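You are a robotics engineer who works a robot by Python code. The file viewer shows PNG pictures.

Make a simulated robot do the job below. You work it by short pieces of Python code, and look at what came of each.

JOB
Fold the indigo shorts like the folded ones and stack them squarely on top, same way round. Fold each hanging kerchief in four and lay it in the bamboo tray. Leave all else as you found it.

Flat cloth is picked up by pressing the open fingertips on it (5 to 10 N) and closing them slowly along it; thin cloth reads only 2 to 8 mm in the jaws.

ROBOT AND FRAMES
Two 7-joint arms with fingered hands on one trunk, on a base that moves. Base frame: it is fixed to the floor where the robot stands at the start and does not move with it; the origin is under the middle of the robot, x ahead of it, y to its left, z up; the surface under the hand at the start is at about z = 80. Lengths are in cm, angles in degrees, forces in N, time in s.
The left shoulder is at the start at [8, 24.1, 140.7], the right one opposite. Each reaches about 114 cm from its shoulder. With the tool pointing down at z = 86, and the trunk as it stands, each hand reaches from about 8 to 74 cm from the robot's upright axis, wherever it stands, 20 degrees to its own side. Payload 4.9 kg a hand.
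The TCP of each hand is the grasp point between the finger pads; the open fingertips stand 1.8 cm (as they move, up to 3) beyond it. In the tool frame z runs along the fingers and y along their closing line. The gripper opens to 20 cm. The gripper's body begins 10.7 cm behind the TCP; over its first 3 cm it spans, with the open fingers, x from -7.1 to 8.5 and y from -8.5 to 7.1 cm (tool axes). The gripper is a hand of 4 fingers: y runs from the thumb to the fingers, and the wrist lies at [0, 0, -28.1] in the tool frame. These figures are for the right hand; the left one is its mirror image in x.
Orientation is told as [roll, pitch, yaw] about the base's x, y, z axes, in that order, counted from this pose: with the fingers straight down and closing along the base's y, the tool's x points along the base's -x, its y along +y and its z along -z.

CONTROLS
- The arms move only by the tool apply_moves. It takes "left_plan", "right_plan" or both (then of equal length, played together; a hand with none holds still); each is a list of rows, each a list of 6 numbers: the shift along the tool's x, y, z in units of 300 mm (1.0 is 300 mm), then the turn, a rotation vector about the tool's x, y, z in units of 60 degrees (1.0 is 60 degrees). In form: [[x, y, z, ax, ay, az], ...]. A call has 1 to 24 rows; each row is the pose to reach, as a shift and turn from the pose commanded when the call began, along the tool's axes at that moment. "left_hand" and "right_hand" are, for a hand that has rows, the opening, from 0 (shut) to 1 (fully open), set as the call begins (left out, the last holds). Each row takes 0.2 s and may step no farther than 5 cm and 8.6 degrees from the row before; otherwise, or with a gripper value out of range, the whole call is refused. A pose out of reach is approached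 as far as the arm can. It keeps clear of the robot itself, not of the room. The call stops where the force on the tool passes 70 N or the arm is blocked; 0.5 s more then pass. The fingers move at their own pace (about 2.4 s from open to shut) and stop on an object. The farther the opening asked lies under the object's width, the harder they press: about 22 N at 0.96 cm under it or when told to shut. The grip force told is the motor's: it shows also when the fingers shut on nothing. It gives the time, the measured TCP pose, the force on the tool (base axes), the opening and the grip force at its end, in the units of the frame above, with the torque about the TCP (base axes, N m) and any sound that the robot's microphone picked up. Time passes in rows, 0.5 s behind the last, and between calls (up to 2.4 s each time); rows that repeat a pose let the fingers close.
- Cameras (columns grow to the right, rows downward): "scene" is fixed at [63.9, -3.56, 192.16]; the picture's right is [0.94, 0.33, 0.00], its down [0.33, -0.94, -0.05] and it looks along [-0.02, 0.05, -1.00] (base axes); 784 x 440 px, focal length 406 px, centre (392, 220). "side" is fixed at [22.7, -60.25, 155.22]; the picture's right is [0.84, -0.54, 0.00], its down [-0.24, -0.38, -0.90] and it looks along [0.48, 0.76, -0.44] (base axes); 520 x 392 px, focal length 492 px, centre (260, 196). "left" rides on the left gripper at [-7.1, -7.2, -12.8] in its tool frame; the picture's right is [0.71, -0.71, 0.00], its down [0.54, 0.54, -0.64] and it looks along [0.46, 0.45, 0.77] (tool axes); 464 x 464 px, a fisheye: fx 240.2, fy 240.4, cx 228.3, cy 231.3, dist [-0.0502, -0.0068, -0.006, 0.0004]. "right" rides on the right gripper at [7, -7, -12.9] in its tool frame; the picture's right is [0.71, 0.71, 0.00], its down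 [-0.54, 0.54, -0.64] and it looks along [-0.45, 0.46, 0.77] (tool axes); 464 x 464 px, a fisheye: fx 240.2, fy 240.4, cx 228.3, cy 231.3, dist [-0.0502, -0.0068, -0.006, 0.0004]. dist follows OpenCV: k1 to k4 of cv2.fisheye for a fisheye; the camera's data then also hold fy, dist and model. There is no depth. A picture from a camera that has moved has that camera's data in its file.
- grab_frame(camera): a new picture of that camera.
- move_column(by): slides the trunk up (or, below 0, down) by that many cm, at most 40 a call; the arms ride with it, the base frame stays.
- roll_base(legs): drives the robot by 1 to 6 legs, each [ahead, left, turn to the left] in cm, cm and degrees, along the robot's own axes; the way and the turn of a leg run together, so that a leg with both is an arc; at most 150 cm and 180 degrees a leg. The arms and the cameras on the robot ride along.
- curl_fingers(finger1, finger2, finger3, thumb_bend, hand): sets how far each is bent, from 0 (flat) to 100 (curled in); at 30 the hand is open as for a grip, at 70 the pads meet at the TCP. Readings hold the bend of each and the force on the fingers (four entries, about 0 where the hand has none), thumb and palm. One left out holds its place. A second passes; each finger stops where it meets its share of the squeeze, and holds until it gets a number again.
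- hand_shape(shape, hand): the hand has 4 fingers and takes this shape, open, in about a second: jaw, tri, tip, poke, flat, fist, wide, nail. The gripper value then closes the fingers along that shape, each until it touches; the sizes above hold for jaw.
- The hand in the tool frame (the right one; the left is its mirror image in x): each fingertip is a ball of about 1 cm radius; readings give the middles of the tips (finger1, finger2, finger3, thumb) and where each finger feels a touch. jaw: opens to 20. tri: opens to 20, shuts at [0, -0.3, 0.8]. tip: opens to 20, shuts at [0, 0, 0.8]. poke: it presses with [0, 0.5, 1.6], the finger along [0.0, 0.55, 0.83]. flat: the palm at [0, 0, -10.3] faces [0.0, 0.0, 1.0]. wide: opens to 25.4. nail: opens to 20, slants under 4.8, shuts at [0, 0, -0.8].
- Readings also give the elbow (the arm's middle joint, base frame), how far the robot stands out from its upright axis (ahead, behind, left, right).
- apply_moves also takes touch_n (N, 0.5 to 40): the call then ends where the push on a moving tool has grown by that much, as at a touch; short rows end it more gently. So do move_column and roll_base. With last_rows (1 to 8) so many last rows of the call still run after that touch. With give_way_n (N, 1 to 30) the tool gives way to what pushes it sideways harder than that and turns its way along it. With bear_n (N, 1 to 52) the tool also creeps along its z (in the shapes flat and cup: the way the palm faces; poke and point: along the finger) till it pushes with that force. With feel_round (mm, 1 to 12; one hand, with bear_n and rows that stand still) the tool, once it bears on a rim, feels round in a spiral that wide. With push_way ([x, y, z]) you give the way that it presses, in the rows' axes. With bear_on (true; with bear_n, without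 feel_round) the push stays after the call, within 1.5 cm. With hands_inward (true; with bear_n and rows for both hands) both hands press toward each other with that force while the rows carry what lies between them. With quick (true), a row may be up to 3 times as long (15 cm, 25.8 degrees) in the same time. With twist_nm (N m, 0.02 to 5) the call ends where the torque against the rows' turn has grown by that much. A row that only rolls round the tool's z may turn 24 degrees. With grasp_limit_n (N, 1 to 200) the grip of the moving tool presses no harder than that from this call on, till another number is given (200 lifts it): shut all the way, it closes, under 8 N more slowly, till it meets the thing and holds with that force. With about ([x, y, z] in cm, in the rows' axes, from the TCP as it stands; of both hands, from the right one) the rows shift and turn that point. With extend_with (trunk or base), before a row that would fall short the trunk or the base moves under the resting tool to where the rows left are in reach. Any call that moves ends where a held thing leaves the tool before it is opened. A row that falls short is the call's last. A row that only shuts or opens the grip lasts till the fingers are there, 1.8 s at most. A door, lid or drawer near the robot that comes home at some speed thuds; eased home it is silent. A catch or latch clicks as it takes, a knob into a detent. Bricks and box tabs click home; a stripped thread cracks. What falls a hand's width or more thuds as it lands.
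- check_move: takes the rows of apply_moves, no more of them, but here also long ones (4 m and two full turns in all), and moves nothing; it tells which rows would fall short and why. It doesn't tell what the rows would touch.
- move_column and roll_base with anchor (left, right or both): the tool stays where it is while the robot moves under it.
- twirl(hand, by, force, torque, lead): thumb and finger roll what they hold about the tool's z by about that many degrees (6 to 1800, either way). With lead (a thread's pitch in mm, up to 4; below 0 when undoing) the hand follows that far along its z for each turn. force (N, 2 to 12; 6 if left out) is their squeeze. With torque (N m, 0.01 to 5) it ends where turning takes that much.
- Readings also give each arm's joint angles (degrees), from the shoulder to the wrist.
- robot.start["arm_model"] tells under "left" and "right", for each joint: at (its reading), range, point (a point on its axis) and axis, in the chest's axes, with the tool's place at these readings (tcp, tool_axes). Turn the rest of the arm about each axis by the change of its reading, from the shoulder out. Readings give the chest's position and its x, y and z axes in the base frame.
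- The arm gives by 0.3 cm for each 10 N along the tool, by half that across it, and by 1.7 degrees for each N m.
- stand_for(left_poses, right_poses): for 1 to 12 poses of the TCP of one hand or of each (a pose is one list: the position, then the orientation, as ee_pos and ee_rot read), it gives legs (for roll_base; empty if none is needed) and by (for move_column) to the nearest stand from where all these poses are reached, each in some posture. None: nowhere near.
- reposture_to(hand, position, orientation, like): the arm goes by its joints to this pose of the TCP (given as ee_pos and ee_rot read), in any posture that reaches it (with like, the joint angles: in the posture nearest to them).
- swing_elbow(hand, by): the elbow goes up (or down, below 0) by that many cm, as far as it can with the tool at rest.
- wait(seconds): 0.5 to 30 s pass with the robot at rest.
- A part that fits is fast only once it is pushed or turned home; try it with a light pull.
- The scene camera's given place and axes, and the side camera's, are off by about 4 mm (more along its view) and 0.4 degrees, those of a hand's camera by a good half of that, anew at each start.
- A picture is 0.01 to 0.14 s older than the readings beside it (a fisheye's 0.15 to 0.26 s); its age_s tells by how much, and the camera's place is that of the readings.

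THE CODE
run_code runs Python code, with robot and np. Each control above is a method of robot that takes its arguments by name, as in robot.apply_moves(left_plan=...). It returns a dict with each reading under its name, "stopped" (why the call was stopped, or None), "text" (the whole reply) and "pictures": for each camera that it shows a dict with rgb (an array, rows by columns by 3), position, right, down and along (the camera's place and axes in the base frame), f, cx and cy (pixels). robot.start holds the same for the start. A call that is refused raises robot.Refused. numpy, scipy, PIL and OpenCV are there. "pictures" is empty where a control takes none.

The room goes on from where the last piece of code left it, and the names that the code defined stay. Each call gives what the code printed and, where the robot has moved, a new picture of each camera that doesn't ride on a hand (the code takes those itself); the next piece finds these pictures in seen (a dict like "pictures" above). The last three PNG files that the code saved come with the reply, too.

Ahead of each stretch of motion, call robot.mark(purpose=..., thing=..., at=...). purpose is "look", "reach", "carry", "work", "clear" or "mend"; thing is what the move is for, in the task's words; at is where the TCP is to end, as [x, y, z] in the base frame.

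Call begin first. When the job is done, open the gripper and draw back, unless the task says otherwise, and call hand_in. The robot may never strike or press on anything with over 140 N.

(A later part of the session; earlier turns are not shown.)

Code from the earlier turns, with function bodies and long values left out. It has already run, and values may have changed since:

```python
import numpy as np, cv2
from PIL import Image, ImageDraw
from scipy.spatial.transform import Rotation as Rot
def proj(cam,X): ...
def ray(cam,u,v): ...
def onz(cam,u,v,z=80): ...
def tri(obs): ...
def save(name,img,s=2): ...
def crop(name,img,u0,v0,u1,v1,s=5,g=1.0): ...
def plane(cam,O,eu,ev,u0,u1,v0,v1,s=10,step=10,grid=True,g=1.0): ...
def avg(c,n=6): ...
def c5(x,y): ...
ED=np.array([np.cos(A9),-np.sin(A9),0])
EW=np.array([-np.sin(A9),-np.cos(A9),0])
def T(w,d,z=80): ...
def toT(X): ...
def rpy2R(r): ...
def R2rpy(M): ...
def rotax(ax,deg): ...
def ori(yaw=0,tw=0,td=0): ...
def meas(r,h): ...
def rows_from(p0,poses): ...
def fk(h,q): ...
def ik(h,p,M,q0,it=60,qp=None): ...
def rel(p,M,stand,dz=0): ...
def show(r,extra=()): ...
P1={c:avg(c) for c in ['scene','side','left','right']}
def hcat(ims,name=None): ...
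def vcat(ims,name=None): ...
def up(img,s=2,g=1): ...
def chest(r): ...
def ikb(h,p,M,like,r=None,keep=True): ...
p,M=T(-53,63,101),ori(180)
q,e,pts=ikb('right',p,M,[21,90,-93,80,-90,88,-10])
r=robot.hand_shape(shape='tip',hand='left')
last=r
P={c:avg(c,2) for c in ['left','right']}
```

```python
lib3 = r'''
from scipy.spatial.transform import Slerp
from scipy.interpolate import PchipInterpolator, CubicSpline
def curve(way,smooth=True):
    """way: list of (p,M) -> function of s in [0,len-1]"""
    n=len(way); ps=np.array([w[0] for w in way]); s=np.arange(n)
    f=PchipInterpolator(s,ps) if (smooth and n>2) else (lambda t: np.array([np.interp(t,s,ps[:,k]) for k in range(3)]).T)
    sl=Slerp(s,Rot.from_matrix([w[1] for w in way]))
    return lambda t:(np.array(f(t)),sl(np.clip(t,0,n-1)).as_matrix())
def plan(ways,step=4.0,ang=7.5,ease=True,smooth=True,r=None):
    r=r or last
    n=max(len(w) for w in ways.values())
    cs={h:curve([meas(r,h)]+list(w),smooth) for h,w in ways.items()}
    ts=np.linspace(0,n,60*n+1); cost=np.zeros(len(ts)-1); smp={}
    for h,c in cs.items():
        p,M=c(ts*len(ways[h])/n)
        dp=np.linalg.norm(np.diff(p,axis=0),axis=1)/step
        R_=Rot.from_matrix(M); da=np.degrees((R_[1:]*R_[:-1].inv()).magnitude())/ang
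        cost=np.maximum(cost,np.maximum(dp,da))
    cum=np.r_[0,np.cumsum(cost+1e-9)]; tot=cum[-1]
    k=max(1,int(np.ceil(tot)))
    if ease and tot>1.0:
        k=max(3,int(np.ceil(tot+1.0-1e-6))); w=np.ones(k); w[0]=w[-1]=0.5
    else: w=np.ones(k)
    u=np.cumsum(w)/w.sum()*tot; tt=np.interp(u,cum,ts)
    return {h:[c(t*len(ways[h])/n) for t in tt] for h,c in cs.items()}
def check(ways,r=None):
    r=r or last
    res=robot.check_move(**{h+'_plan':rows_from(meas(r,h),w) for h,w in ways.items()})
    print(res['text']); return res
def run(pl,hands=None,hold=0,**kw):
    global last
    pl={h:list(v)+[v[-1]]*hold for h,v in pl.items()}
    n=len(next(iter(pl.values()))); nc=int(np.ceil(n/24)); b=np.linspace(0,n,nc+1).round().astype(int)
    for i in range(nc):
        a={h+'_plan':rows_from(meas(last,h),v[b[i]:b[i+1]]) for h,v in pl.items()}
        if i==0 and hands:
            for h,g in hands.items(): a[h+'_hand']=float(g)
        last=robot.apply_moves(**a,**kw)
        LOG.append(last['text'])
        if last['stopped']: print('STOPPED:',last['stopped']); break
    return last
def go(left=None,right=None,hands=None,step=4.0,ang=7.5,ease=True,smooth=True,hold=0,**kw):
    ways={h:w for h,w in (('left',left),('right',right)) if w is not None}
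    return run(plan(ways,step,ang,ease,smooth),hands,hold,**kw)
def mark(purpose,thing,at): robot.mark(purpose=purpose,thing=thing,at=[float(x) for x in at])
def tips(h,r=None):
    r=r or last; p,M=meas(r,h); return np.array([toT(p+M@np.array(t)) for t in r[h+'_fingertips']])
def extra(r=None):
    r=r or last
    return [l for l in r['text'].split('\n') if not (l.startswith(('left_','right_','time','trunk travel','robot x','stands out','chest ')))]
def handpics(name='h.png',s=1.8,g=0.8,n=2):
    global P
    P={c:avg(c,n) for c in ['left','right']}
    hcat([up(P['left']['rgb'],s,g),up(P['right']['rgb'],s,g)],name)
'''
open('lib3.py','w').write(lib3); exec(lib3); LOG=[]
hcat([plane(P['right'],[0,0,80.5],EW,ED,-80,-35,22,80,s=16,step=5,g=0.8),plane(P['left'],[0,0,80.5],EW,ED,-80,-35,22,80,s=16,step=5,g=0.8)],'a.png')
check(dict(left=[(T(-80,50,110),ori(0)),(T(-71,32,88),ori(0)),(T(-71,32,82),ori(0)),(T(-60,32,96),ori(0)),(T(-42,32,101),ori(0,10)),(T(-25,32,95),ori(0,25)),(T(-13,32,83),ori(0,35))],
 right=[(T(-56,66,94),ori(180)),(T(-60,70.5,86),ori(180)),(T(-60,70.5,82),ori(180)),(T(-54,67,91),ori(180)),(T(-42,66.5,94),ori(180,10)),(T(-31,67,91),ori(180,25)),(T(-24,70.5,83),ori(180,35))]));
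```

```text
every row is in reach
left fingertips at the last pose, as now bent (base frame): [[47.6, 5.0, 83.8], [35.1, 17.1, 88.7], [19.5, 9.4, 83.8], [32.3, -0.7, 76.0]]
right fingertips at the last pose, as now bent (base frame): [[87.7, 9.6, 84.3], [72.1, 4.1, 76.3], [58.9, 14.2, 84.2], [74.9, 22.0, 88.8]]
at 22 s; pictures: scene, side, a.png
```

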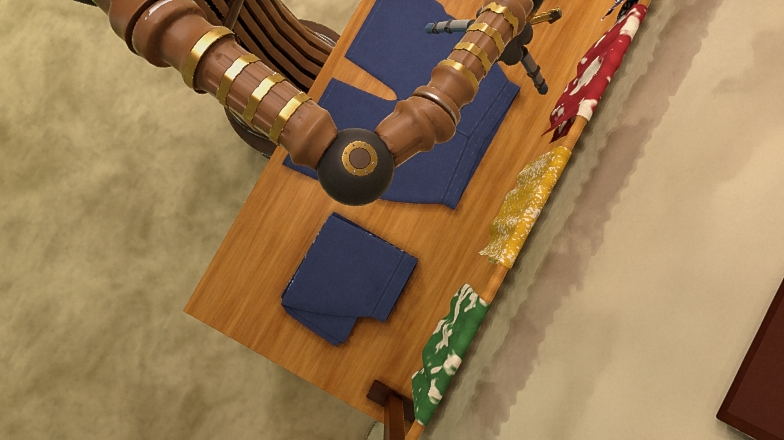

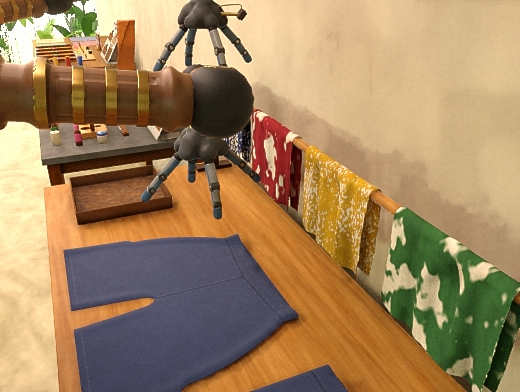

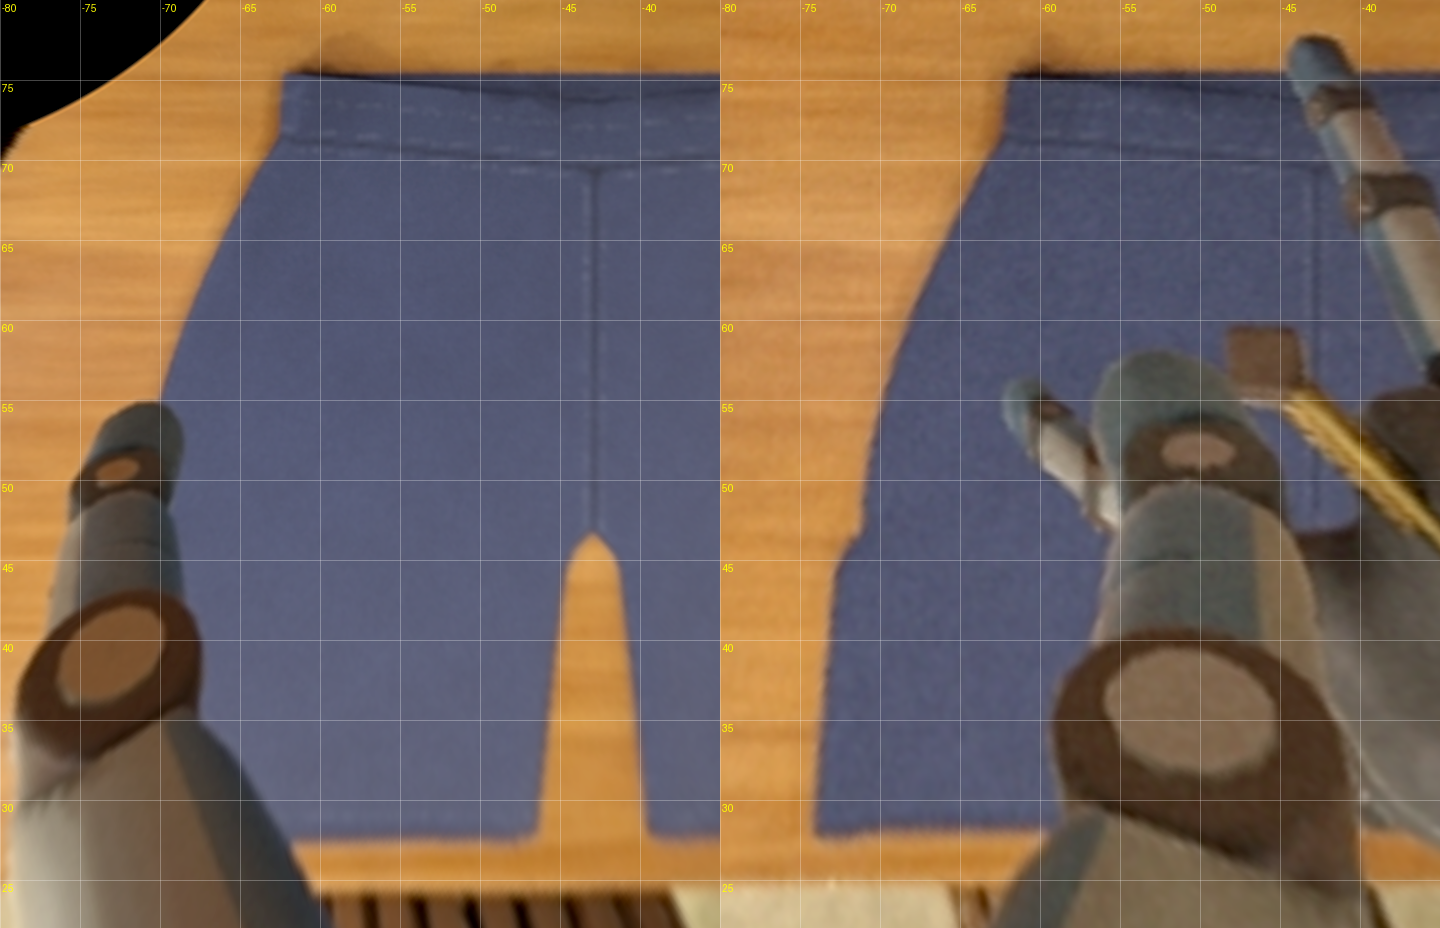

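```python
mark('reach','indigo shorts',T(-59.7,71.3,82.5))
r=go(left=[(T(-80,52,108),ori(0)),(T(-72.5,34,91),ori(0)),(T(-71.1,32,85),ori(0))],
     right=[(T(-55.5,64.5,93),ori(180)),(T(-58.5,68,87),ori(180)),(T(-59.7,71.3,85),ori(180))],hands=dict(left=0.18,right=0.18))
show(r,['bend','fingertips']); print(extra()); print(tips('left'),tips('right'))
handpics()
```

```text
t 26.6 stopped None
  left [-71.05  31.93  85.02] rot [-0.1, 0.0, -8.8] F [0.1, -1.1, -1.7] gap 3.56 grip 0.0
       bend [0.0, 63.0, 0.0, 63.0]
       fingertips [[-14.57, 0.01, -1.26], [0.02, 2.72, 0.82], [14.64, -0.03, -1.3], [-0.01, -2.77, 0.93]]
  right [-59.66  71.33  85.01] rot [0.2, 0.0, 171.1] F [2.6, 6.6, -2.2] gap 3.67 grip 0.1
       bend [0.0, 63.0, 0.0, 63.0]
       fingertips [[14.62, 0.0, -1.29], [-0.02, 2.7, 0.72], [-14.62, -0.02, -1.27], [-0.02, -2.72, 0.85]]
["left joints allow a turn about the tool's z of: [180.0, -230.0]", "right joints allow a turn about the tool's z of: [200.0, -150.0]"]
[[-71.11  46.5   86.28]
 [-73.77  31.9   84.2 ]
 [-70.97  17.29  86.32]
 [-68.28  31.95  84.09]] [[-59.69  85.95  86.3 ]
 [-56.96  71.32  84.3 ]
 [-59.66  56.71  86.28]
 [-62.38  71.31  84.15]]
at 27 s; pictures: scene, side, h.png
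```

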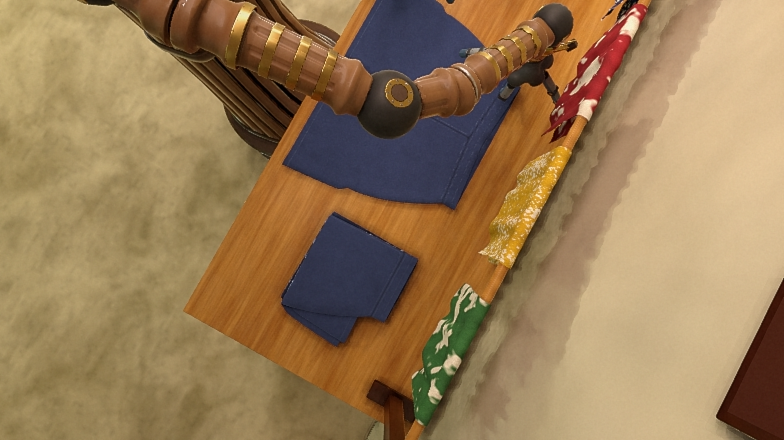

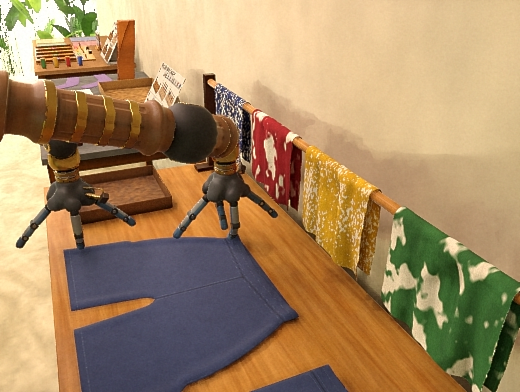

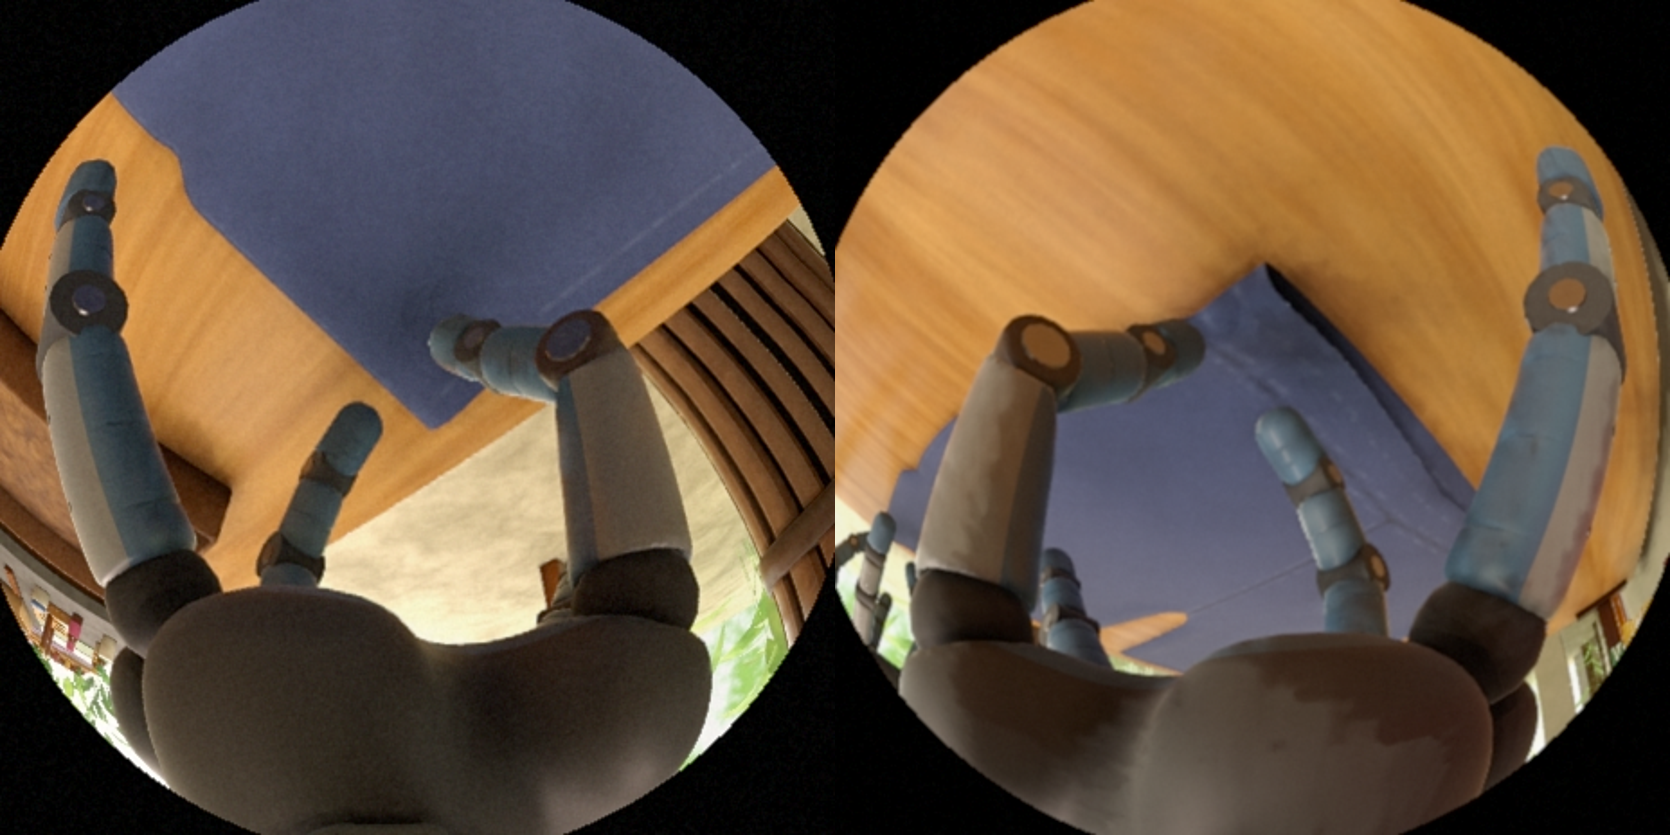

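```python
r=go(left=[(T(-71.1,32,82.8),ori(0))],right=[(T(-59.6,71.3,82.8),ori(180))],step=1.2,ease=False,hold=6,bear_n=7)
show(r,['finger forces','fingertips']); print(extra()); print(tips('left')[[1,3]],tips('right')[[1,3]])
print([l for l in r['text'].split('\n') if 'touch' in l or 'feel' in l])
handpics()
```

```text
t 28.7 stopped None
  left [-70.98  31.97  81.99] rot [-0.4, 0.0, -8.9] F [-0.8, -1.2, 9.4] gap 3.61 grip 0.0
       finger forces [0.0, 0.0, 0.0, 0.1, 0.0, 0.0]
       fingertips [[-14.57, 0.01, -1.26], [0.02, 2.72, 0.82], [14.64, -0.03, -1.3], [-0.03, -2.7, 0.82]]
  right [-59.53  71.45  82.04] rot [0.5, 0.4, 170.6] F [3.5, 5.0, 7.8] gap 3.51 grip 0.0
       finger forces [0.0, 0.0, 0.0, 0.1, 0.8, 0.1]
       fingertips [[14.62, 0.0, -1.29], [-0.02, 2.7, 0.72], [-14.62, -0.02, -1.27], [0.0, -2.72, 0.83]]
["left joints allow a turn about the tool's z of: [180.0, -230.0]", "right joints allow a turn about the tool's z of: [200.0, -140.0]"]
[[-73.69  31.95  81.15]
 [-68.27  32.01  81.19]] [[-56.82  71.41  81.34]
 [-62.24  71.47  81.19]]
['right_touch: [-, -, -, [-0.46, -2.9, 2.0]]']
at 29 s; pictures: scene, side, h.png
```

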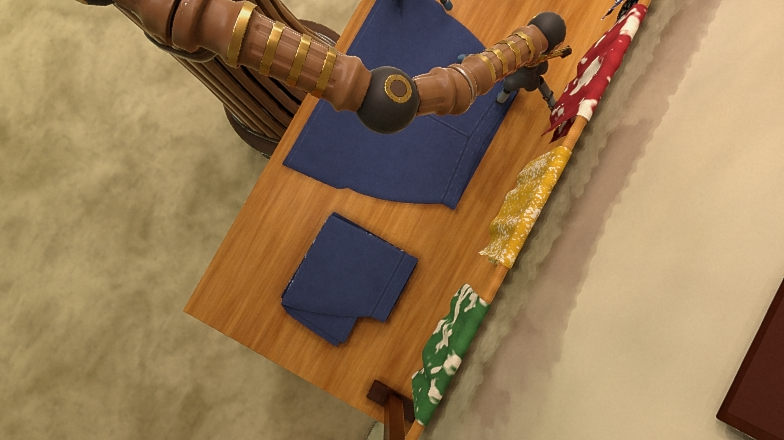

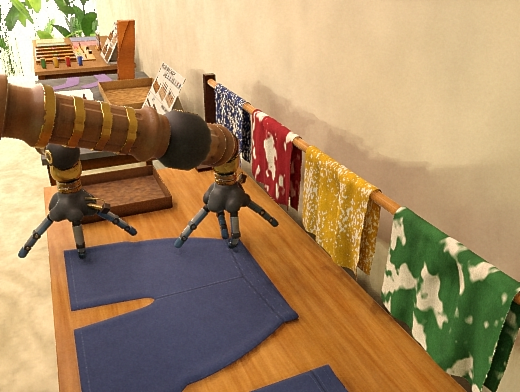

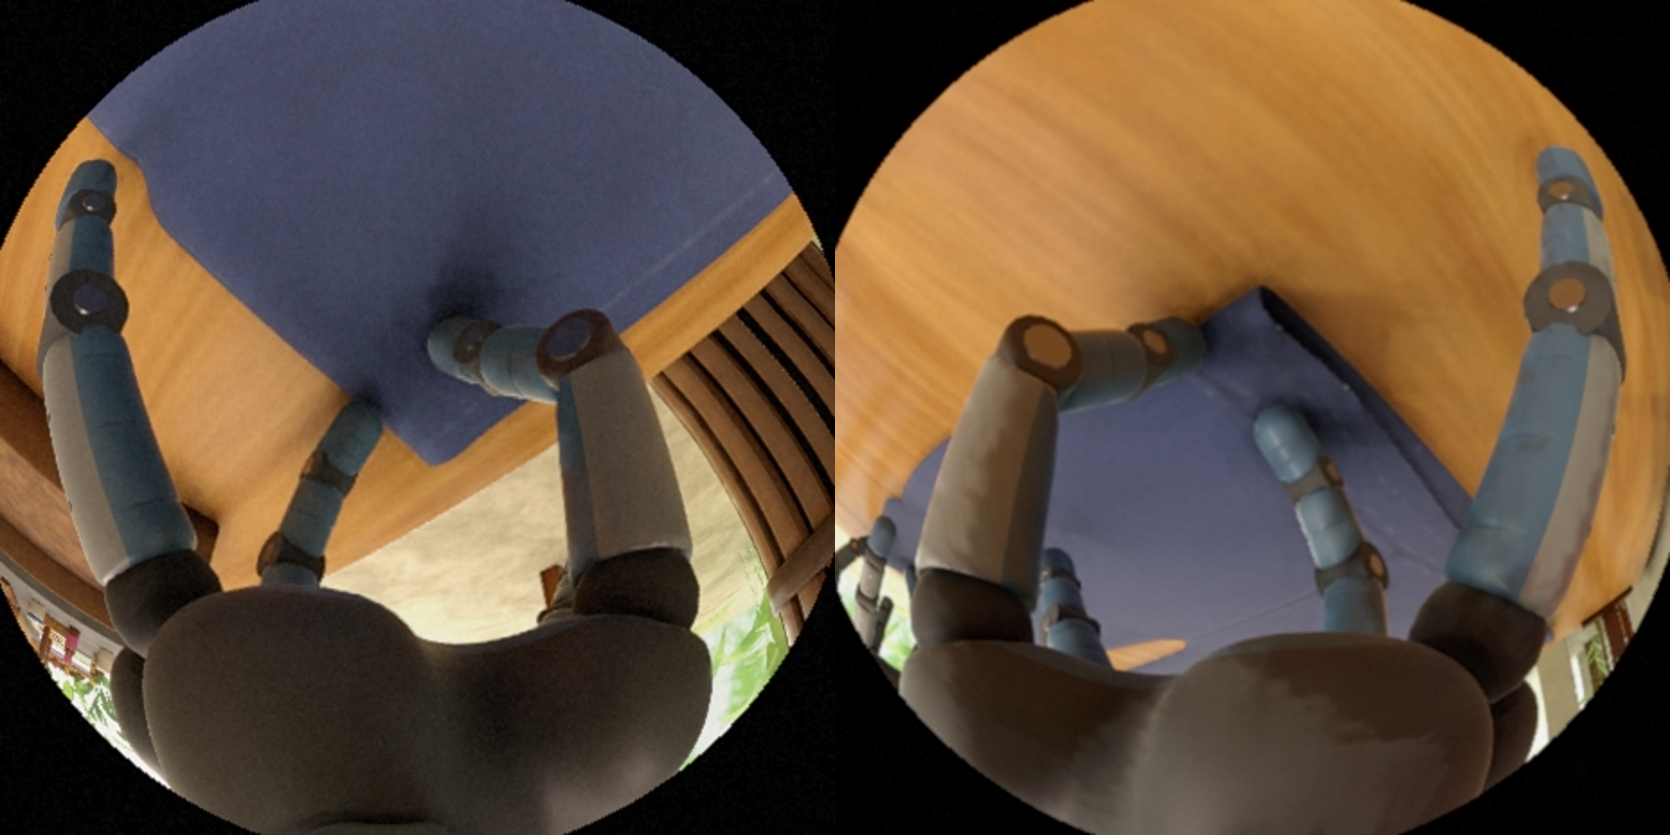

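```python
def still(n,hs=('left','right'),hands=None,**kw):
    global last
    a={h+'_plan':[[0.0]*6]*n for h in hs}
    if hands:
        for h,g in hands.items(): a[h+'_hand']=float(g)
    last=robot.apply_moves(**a,**kw); LOG.append(last['text'])
    if last['stopped']: print('STOPPED:',last['stopped'])
    return last
r=still(8,hands=dict(left=0,right=0),bear_n=7,grasp_limit_n=7.5)
show(r,['finger forces','fingertips','touch']); print(extra())
handpics()
```

```text
t 30.8 stopped None
  left [-70.91  32.    81.92] rot [-0.3, 0.0, -8.8] F [1.7, -1.0, 3.4] gap 0.88 grip 7.5
       finger forces [0.1, 0.0, 0.0, 0.1, 0.0, 0.0]
       fingertips [[-13.95, 0.04, -0.76], [-0.02, -0.03, 0.63], [14.02, 0.04, -0.8], [-0.08, -2.0, 0.73]]
       touch None
  right [-59.48  71.41  81.88] rot [0.2, 0.3, 170.5] F [2.8, 6.5, 6.7] gap 1.38 grip 7.5
       finger forces [0.1, 0.1, 0.0, 0.0, 1.1, 0.0]
       fingertips [[13.98, -0.03, -0.68], [-0.03, 2.36, 0.63], [-13.9, 0.03, -0.72], [0.02, -0.31, 0.72]]
       touch [None, None, None, [-0.37, -0.43, 1.78]]
["left joints allow a turn about the tool's z of: [180.0, -230.0]", "right joints allow a turn about the tool's z of: [200.0, -140.0]"]
at 31 s; pictures: scene, side, h.png
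```

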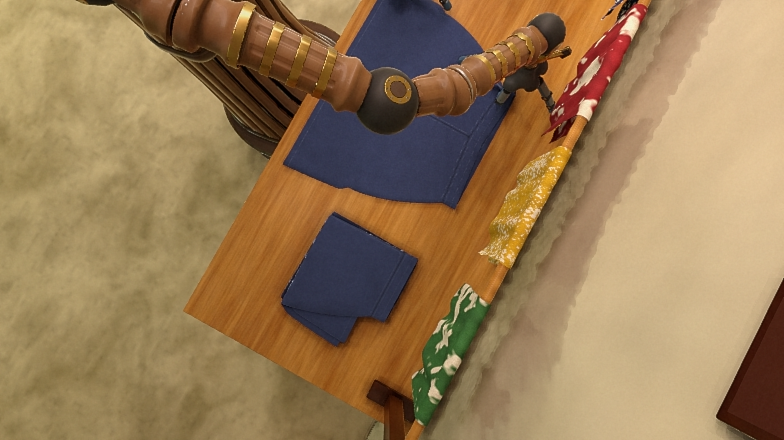

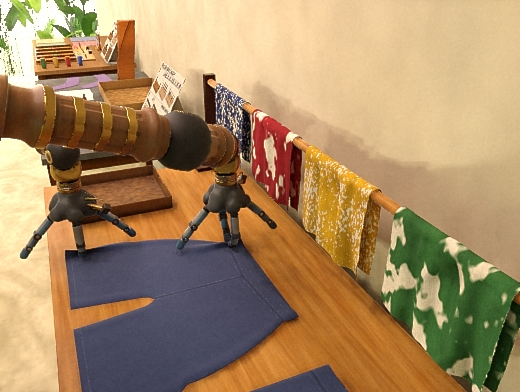

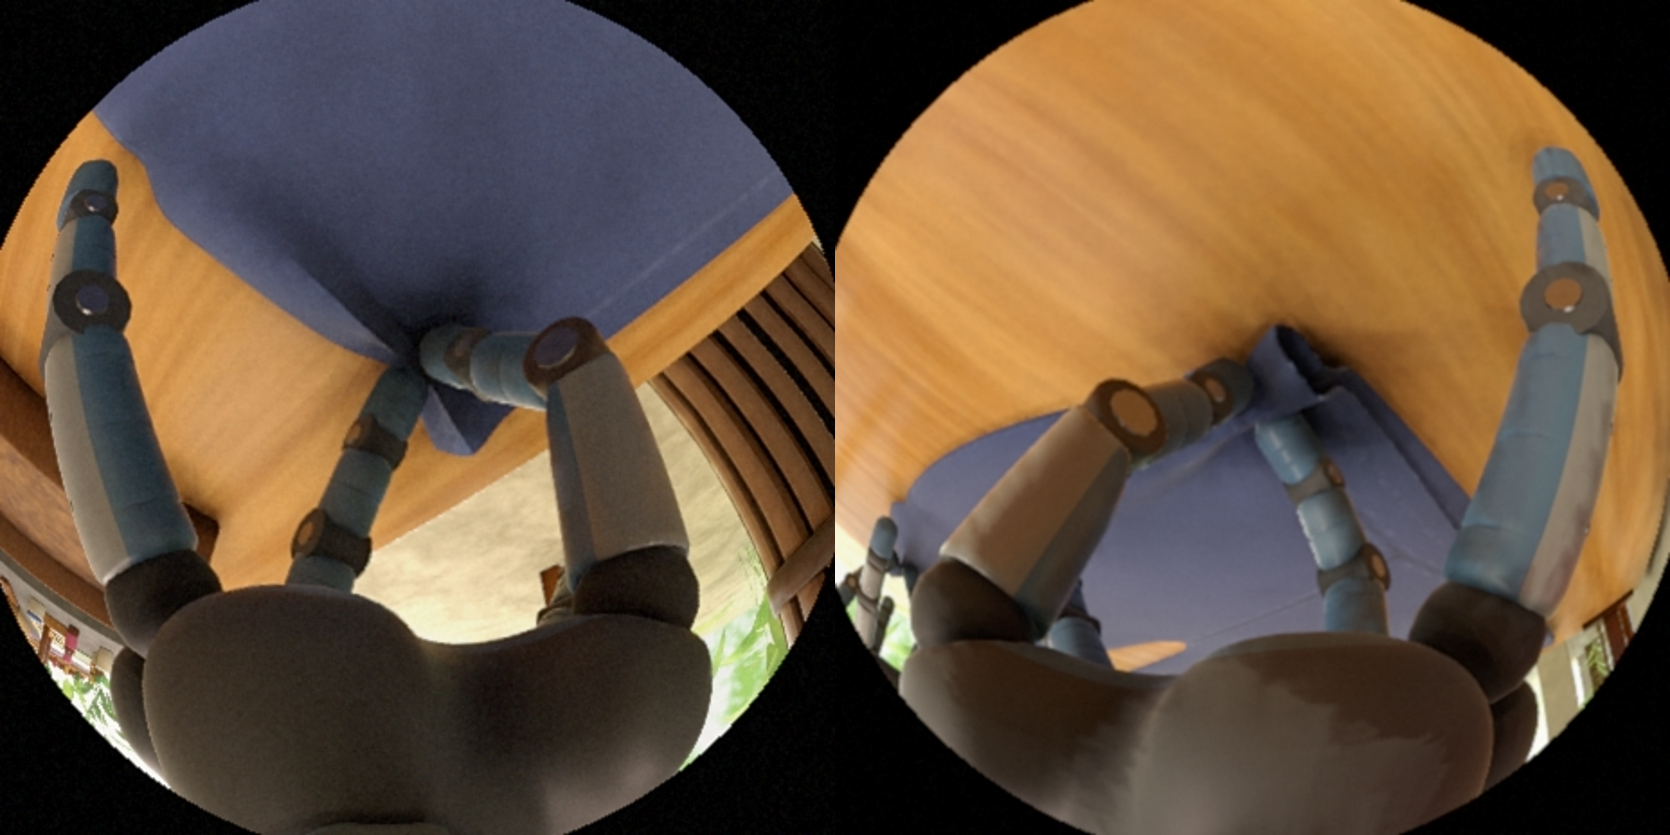

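```python
def zoom(name='z.png',box=(150,120,330,300),s=5,g=0.6,n=4):
    global P
    P={c:avg(c,n) for c in ['left','right']}
    hcat([up(P[c]['rgb'][box[1]:box[3],box[0]:box[2]],s,g) for c in ['left','right']],name)
zoom(box=(160,130,320,290))
print(last['text'])
```

```text
time: 30.8
left_ee_pos: [42.7, 65.03, 81.92]
left_ee_rot: [-0.3, 0.0, -8.8]
left_ft_force: [1.7, -1.0, 3.4]
left_mean force: [1.45, -1.24, 6.91]
left_ft_torque: [-0.06, 0.18, 0.04]
left_finger_gap: 0.88
left_gripper_force: 7.5
left_shape: tip
left_bend: [7.0, 72.0, 0.0, 65.0]
left_finger forces: [0.1, 0.0, 0.0, 0.1, 0.0, 0.0]
left_fingertips: [[-13.95, 0.04, -0.76], [-0.02, -0.03, 0.63], [14.02, 0.04, -0.8], [-0.08, -2.0, 0.73]]
left_joint angles: [71.5, 66.0, -130.8, 132.4, -135.6, 80.1, -24.7]
left_elbow: [28.6, 102.9, 120.0]
right_ee_pos: [79.84, 47.58, 81.88]
right_ee_rot: [0.2, 0.3, 170.5]
right_ft_force: [2.8, 6.5, 6.7]
right_mean force: [3.72, 6.98, 6.84]
right_ft_torque: [-0.76, 0.71, -0.19]
right_finger_gap: 1.38
right_gripper_force: 7.5
right_shape: tip
right_bend: [6.0, 65.0, 6.0, 70.0]
right_finger forces: [0.1, 0.1, 0.0, 0.0, 1.1, 0.0]
right_fingertips: [[13.98, -0.03, -0.68], [-0.03, 2.36, 0.63], [-13.9, 0.03, -0.72], [0.02, -0.31, 0.72]]
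right_touch: [-, -, -, [-0.37, -0.43, 1.78]]
right_joint angles: [5.8, 71.3, -103.2, 58.9, -100.5, 69.4, -23.5]
right_elbow: [54.9, 17.7, 125.4]
left joints allow a turn about the tool's z of: [180.0, -230.0]
right joints allow a turn about the tool's z of: [200.0, -140.0]
trunk travel left (down, up): [-42.5, 41.5]
robot x, y, heading: [4.86, 41.76, -0.3]
stands out: [90.0, 30.0, 69.0, 33.0]
chest position: [5.23, 42.37, 140.6]
chest axes: [[1.0, -0.004, -0.0035], [0.004, 1.0, -0.001], [0.0035, 0.001, 1.0]]
at 31 s; pictures: z.png
```

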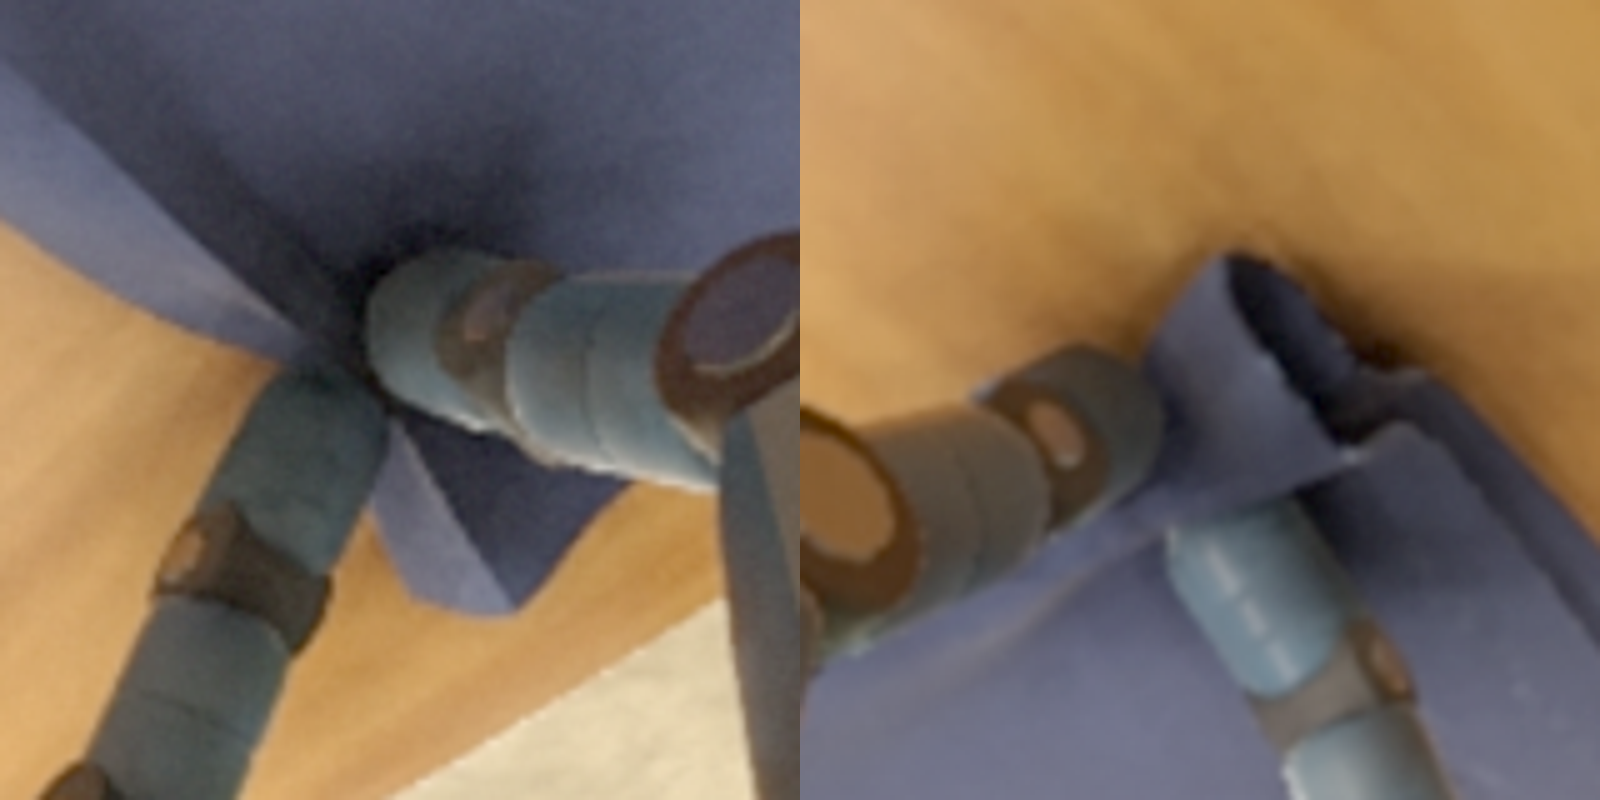

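```python
mark('work','indigo shorts',T(-30,71.4,83))
r=go(left=[(T(-67.5,32,87.5),ori(0)),(T(-58.5,31.7,97),ori(0)),(T(-45,31.3,103.5),ori(0,8))],
     right=[(T(-57.5,70.6,85.5),ori(180,0,-3)),(T(-52.5,68.2,90.5),ori(180,0,-12)),(T(-45,67.4,93.5),ori(180,8,-15))],step=2.5,grasp_limit_n=20)
show(r,['finger forces','fingertips','touch']); print(extra())
handpics()
```

```text
t 34.5 stopped None
  left [-44.86  31.16 103.2 ] rot [8.2, 0.0, -9.3] F [0.1, 0.1, -2.9] gap 0.81 grip 19.5
       finger forces [0.0, 0.0, 0.0, 0.1, 0.1, 0.0]
       fingertips [[-11.41, -0.01, 0.65], [-0.02, -0.09, 0.74], [11.52, -0.01, 0.71], [-0.08, -2.0, 0.73]]
       touch None
  right [-44.98  67.4   93.17] rot [-8.4, 14.7, 170.0] F [3.0, 6.5, -1.7] gap 1.25 grip 19.4
       finger forces [0.0, 0.0, 0.0, 0.0, 0.0, 0.0]
       fingertips [[11.58, 0.05, 0.59], [-0.09, 2.07, 0.41], [-11.62, 0.0, 0.56], [-0.06, -0.06, 0.49]]
       touch None
["left joints allow a turn about the tool's z of: [200.0, -150.0]", "right joints allow a turn about the tool's z of: [220.0, -190.0]"]
at 35 s; pictures: scene, side, h.png
```

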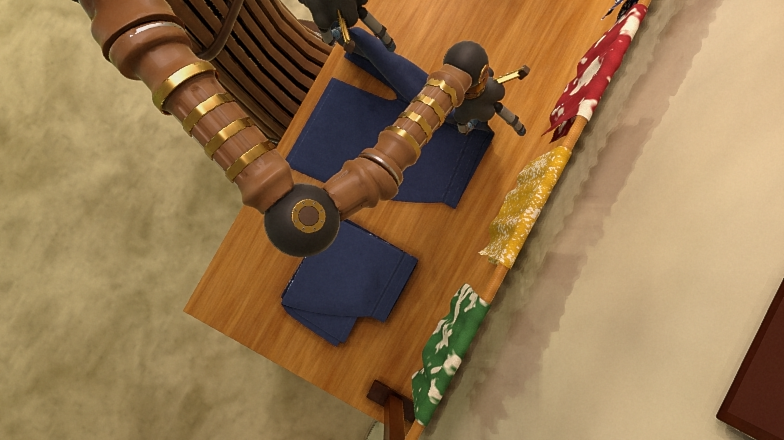

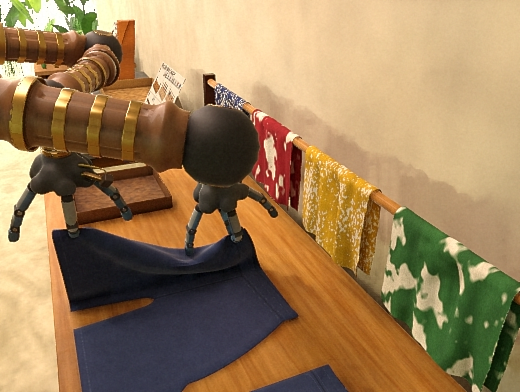

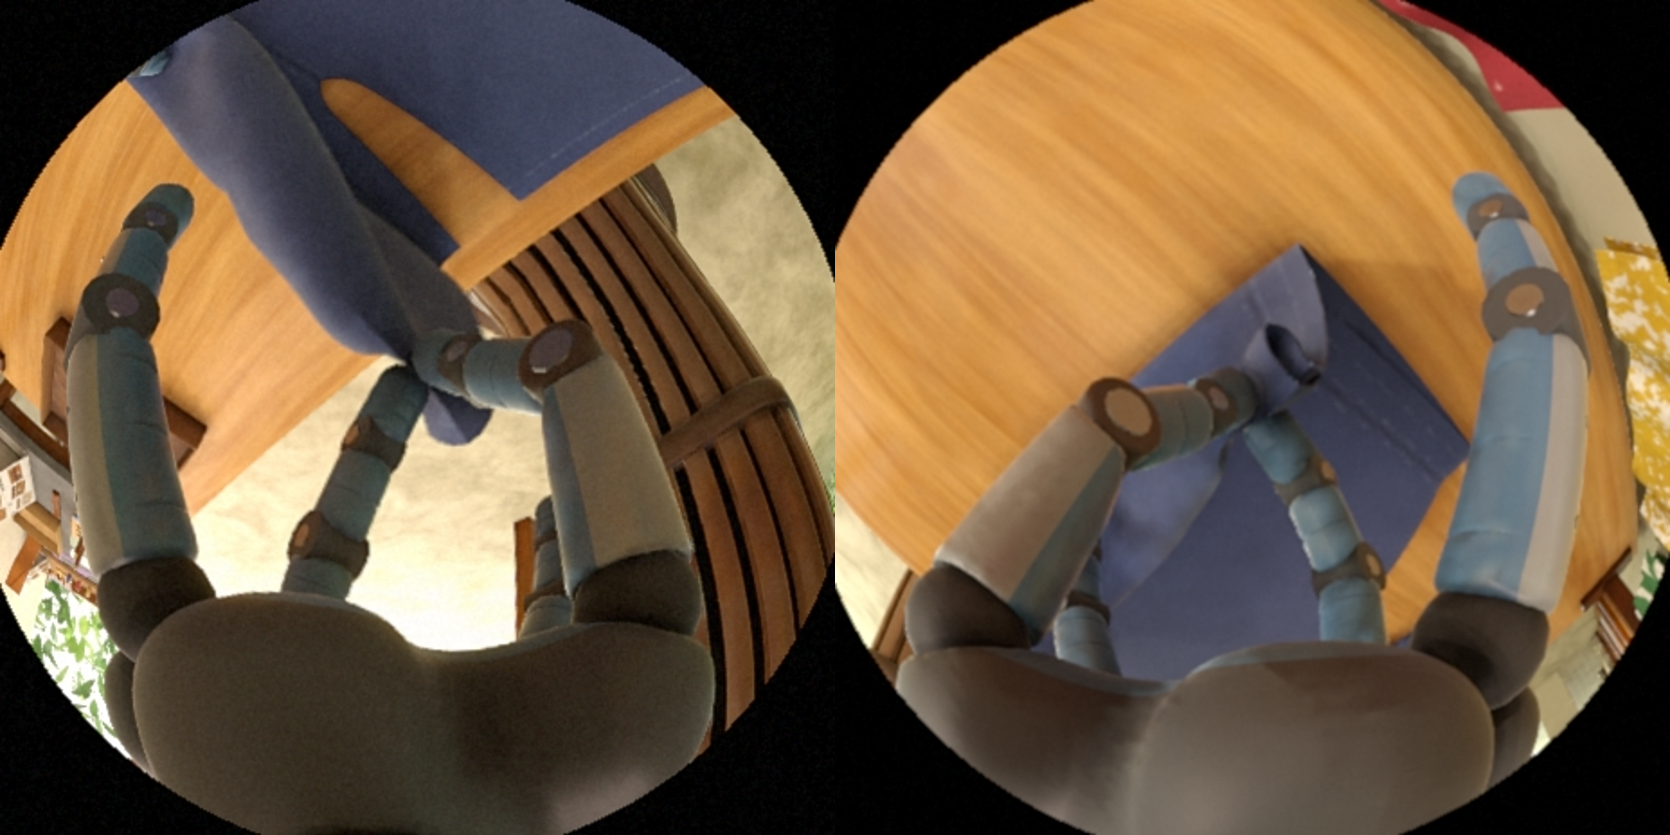

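```python
P['side']=avg('side',4); P['scene']=avg('scene',4)
crop('a.png',P['side']['rgb'],30,190,330,392,5,g=0.55)
crop('b.png',P['scene']['rgb'],270,0,540,220,5,g=0.55)
handpics(g=0.55)
print(last['text'])
```

```text
time: 34.5
left_ee_pos: [37.79, 39.43, 103.2]
left_ee_rot: [8.2, 0.0, -9.3]
left_ft_force: [0.1, 0.1, -2.9]
left_ft_torque: [0.11, -0.16, -0.05]
left_finger_gap: 0.81
left_gripper_force: 19.5
left_shape: tip
left_bend: [26.0, 72.0, 26.0, 65.0]
left_finger forces: [0.0, 0.0, 0.0, 0.1, 0.1, 0.0]
left_fingertips: [[-11.41, -0.01, 0.65], [-0.02, -0.09, 0.74], [11.52, -0.01, 0.71], [-0.08, -2.0, 0.73]]
left_joint angles: [12.6, 80.8, -101.0, 136.0, -101.1, 96.6, 25.6]
left_elbow: [56.7, 71.8, 132.8]
right_ee_pos: [73.61, 33.88, 93.17]
right_ee_rot: [-8.4, 14.7, 170.0]
right_ft_force: [3.0, 6.5, -1.7]
right_ft_torque: [-0.58, 0.45, -0.54]
right_finger_gap: 1.25
right_gripper_force: 19.4
right_shape: tip
right_bend: [26.0, 67.0, 26.0, 70.0]
right_finger forces: [0.0, 0.0, 0.0, 0.0, 0.0, 0.0]
right_fingertips: [[11.58, 0.05, 0.59], [-0.09, 2.07, 0.41], [-11.62, 0.0, 0.56], [-0.06, -0.06, 0.49]]
right_joint angles: [37.0, 81.6, -109.8, 106.8, -119.5, 64.2, -2.5]
right_elbow: [50.09, -5.4, 132.8]
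left joints allow a turn about the tool's z of: [200.0, -150.0]
right joints allow a turn about the tool's z of: [220.0, -190.0]
trunk travel left (down, up): [-42.5, 41.5]
robot x, y, heading: [4.87, 41.77, -0.3]
stands out: [82.0, 30.0, 38.0, 56.0]
chest position: [5.43, 42.18, 140.76]
chest axes: [[1.0, -0.0034, -0.0048], [0.0034, 1.0, 0.0003], [0.0048, -0.0004, 1.0]]
at 35 s; pictures: a.png, b.png, h.png
```

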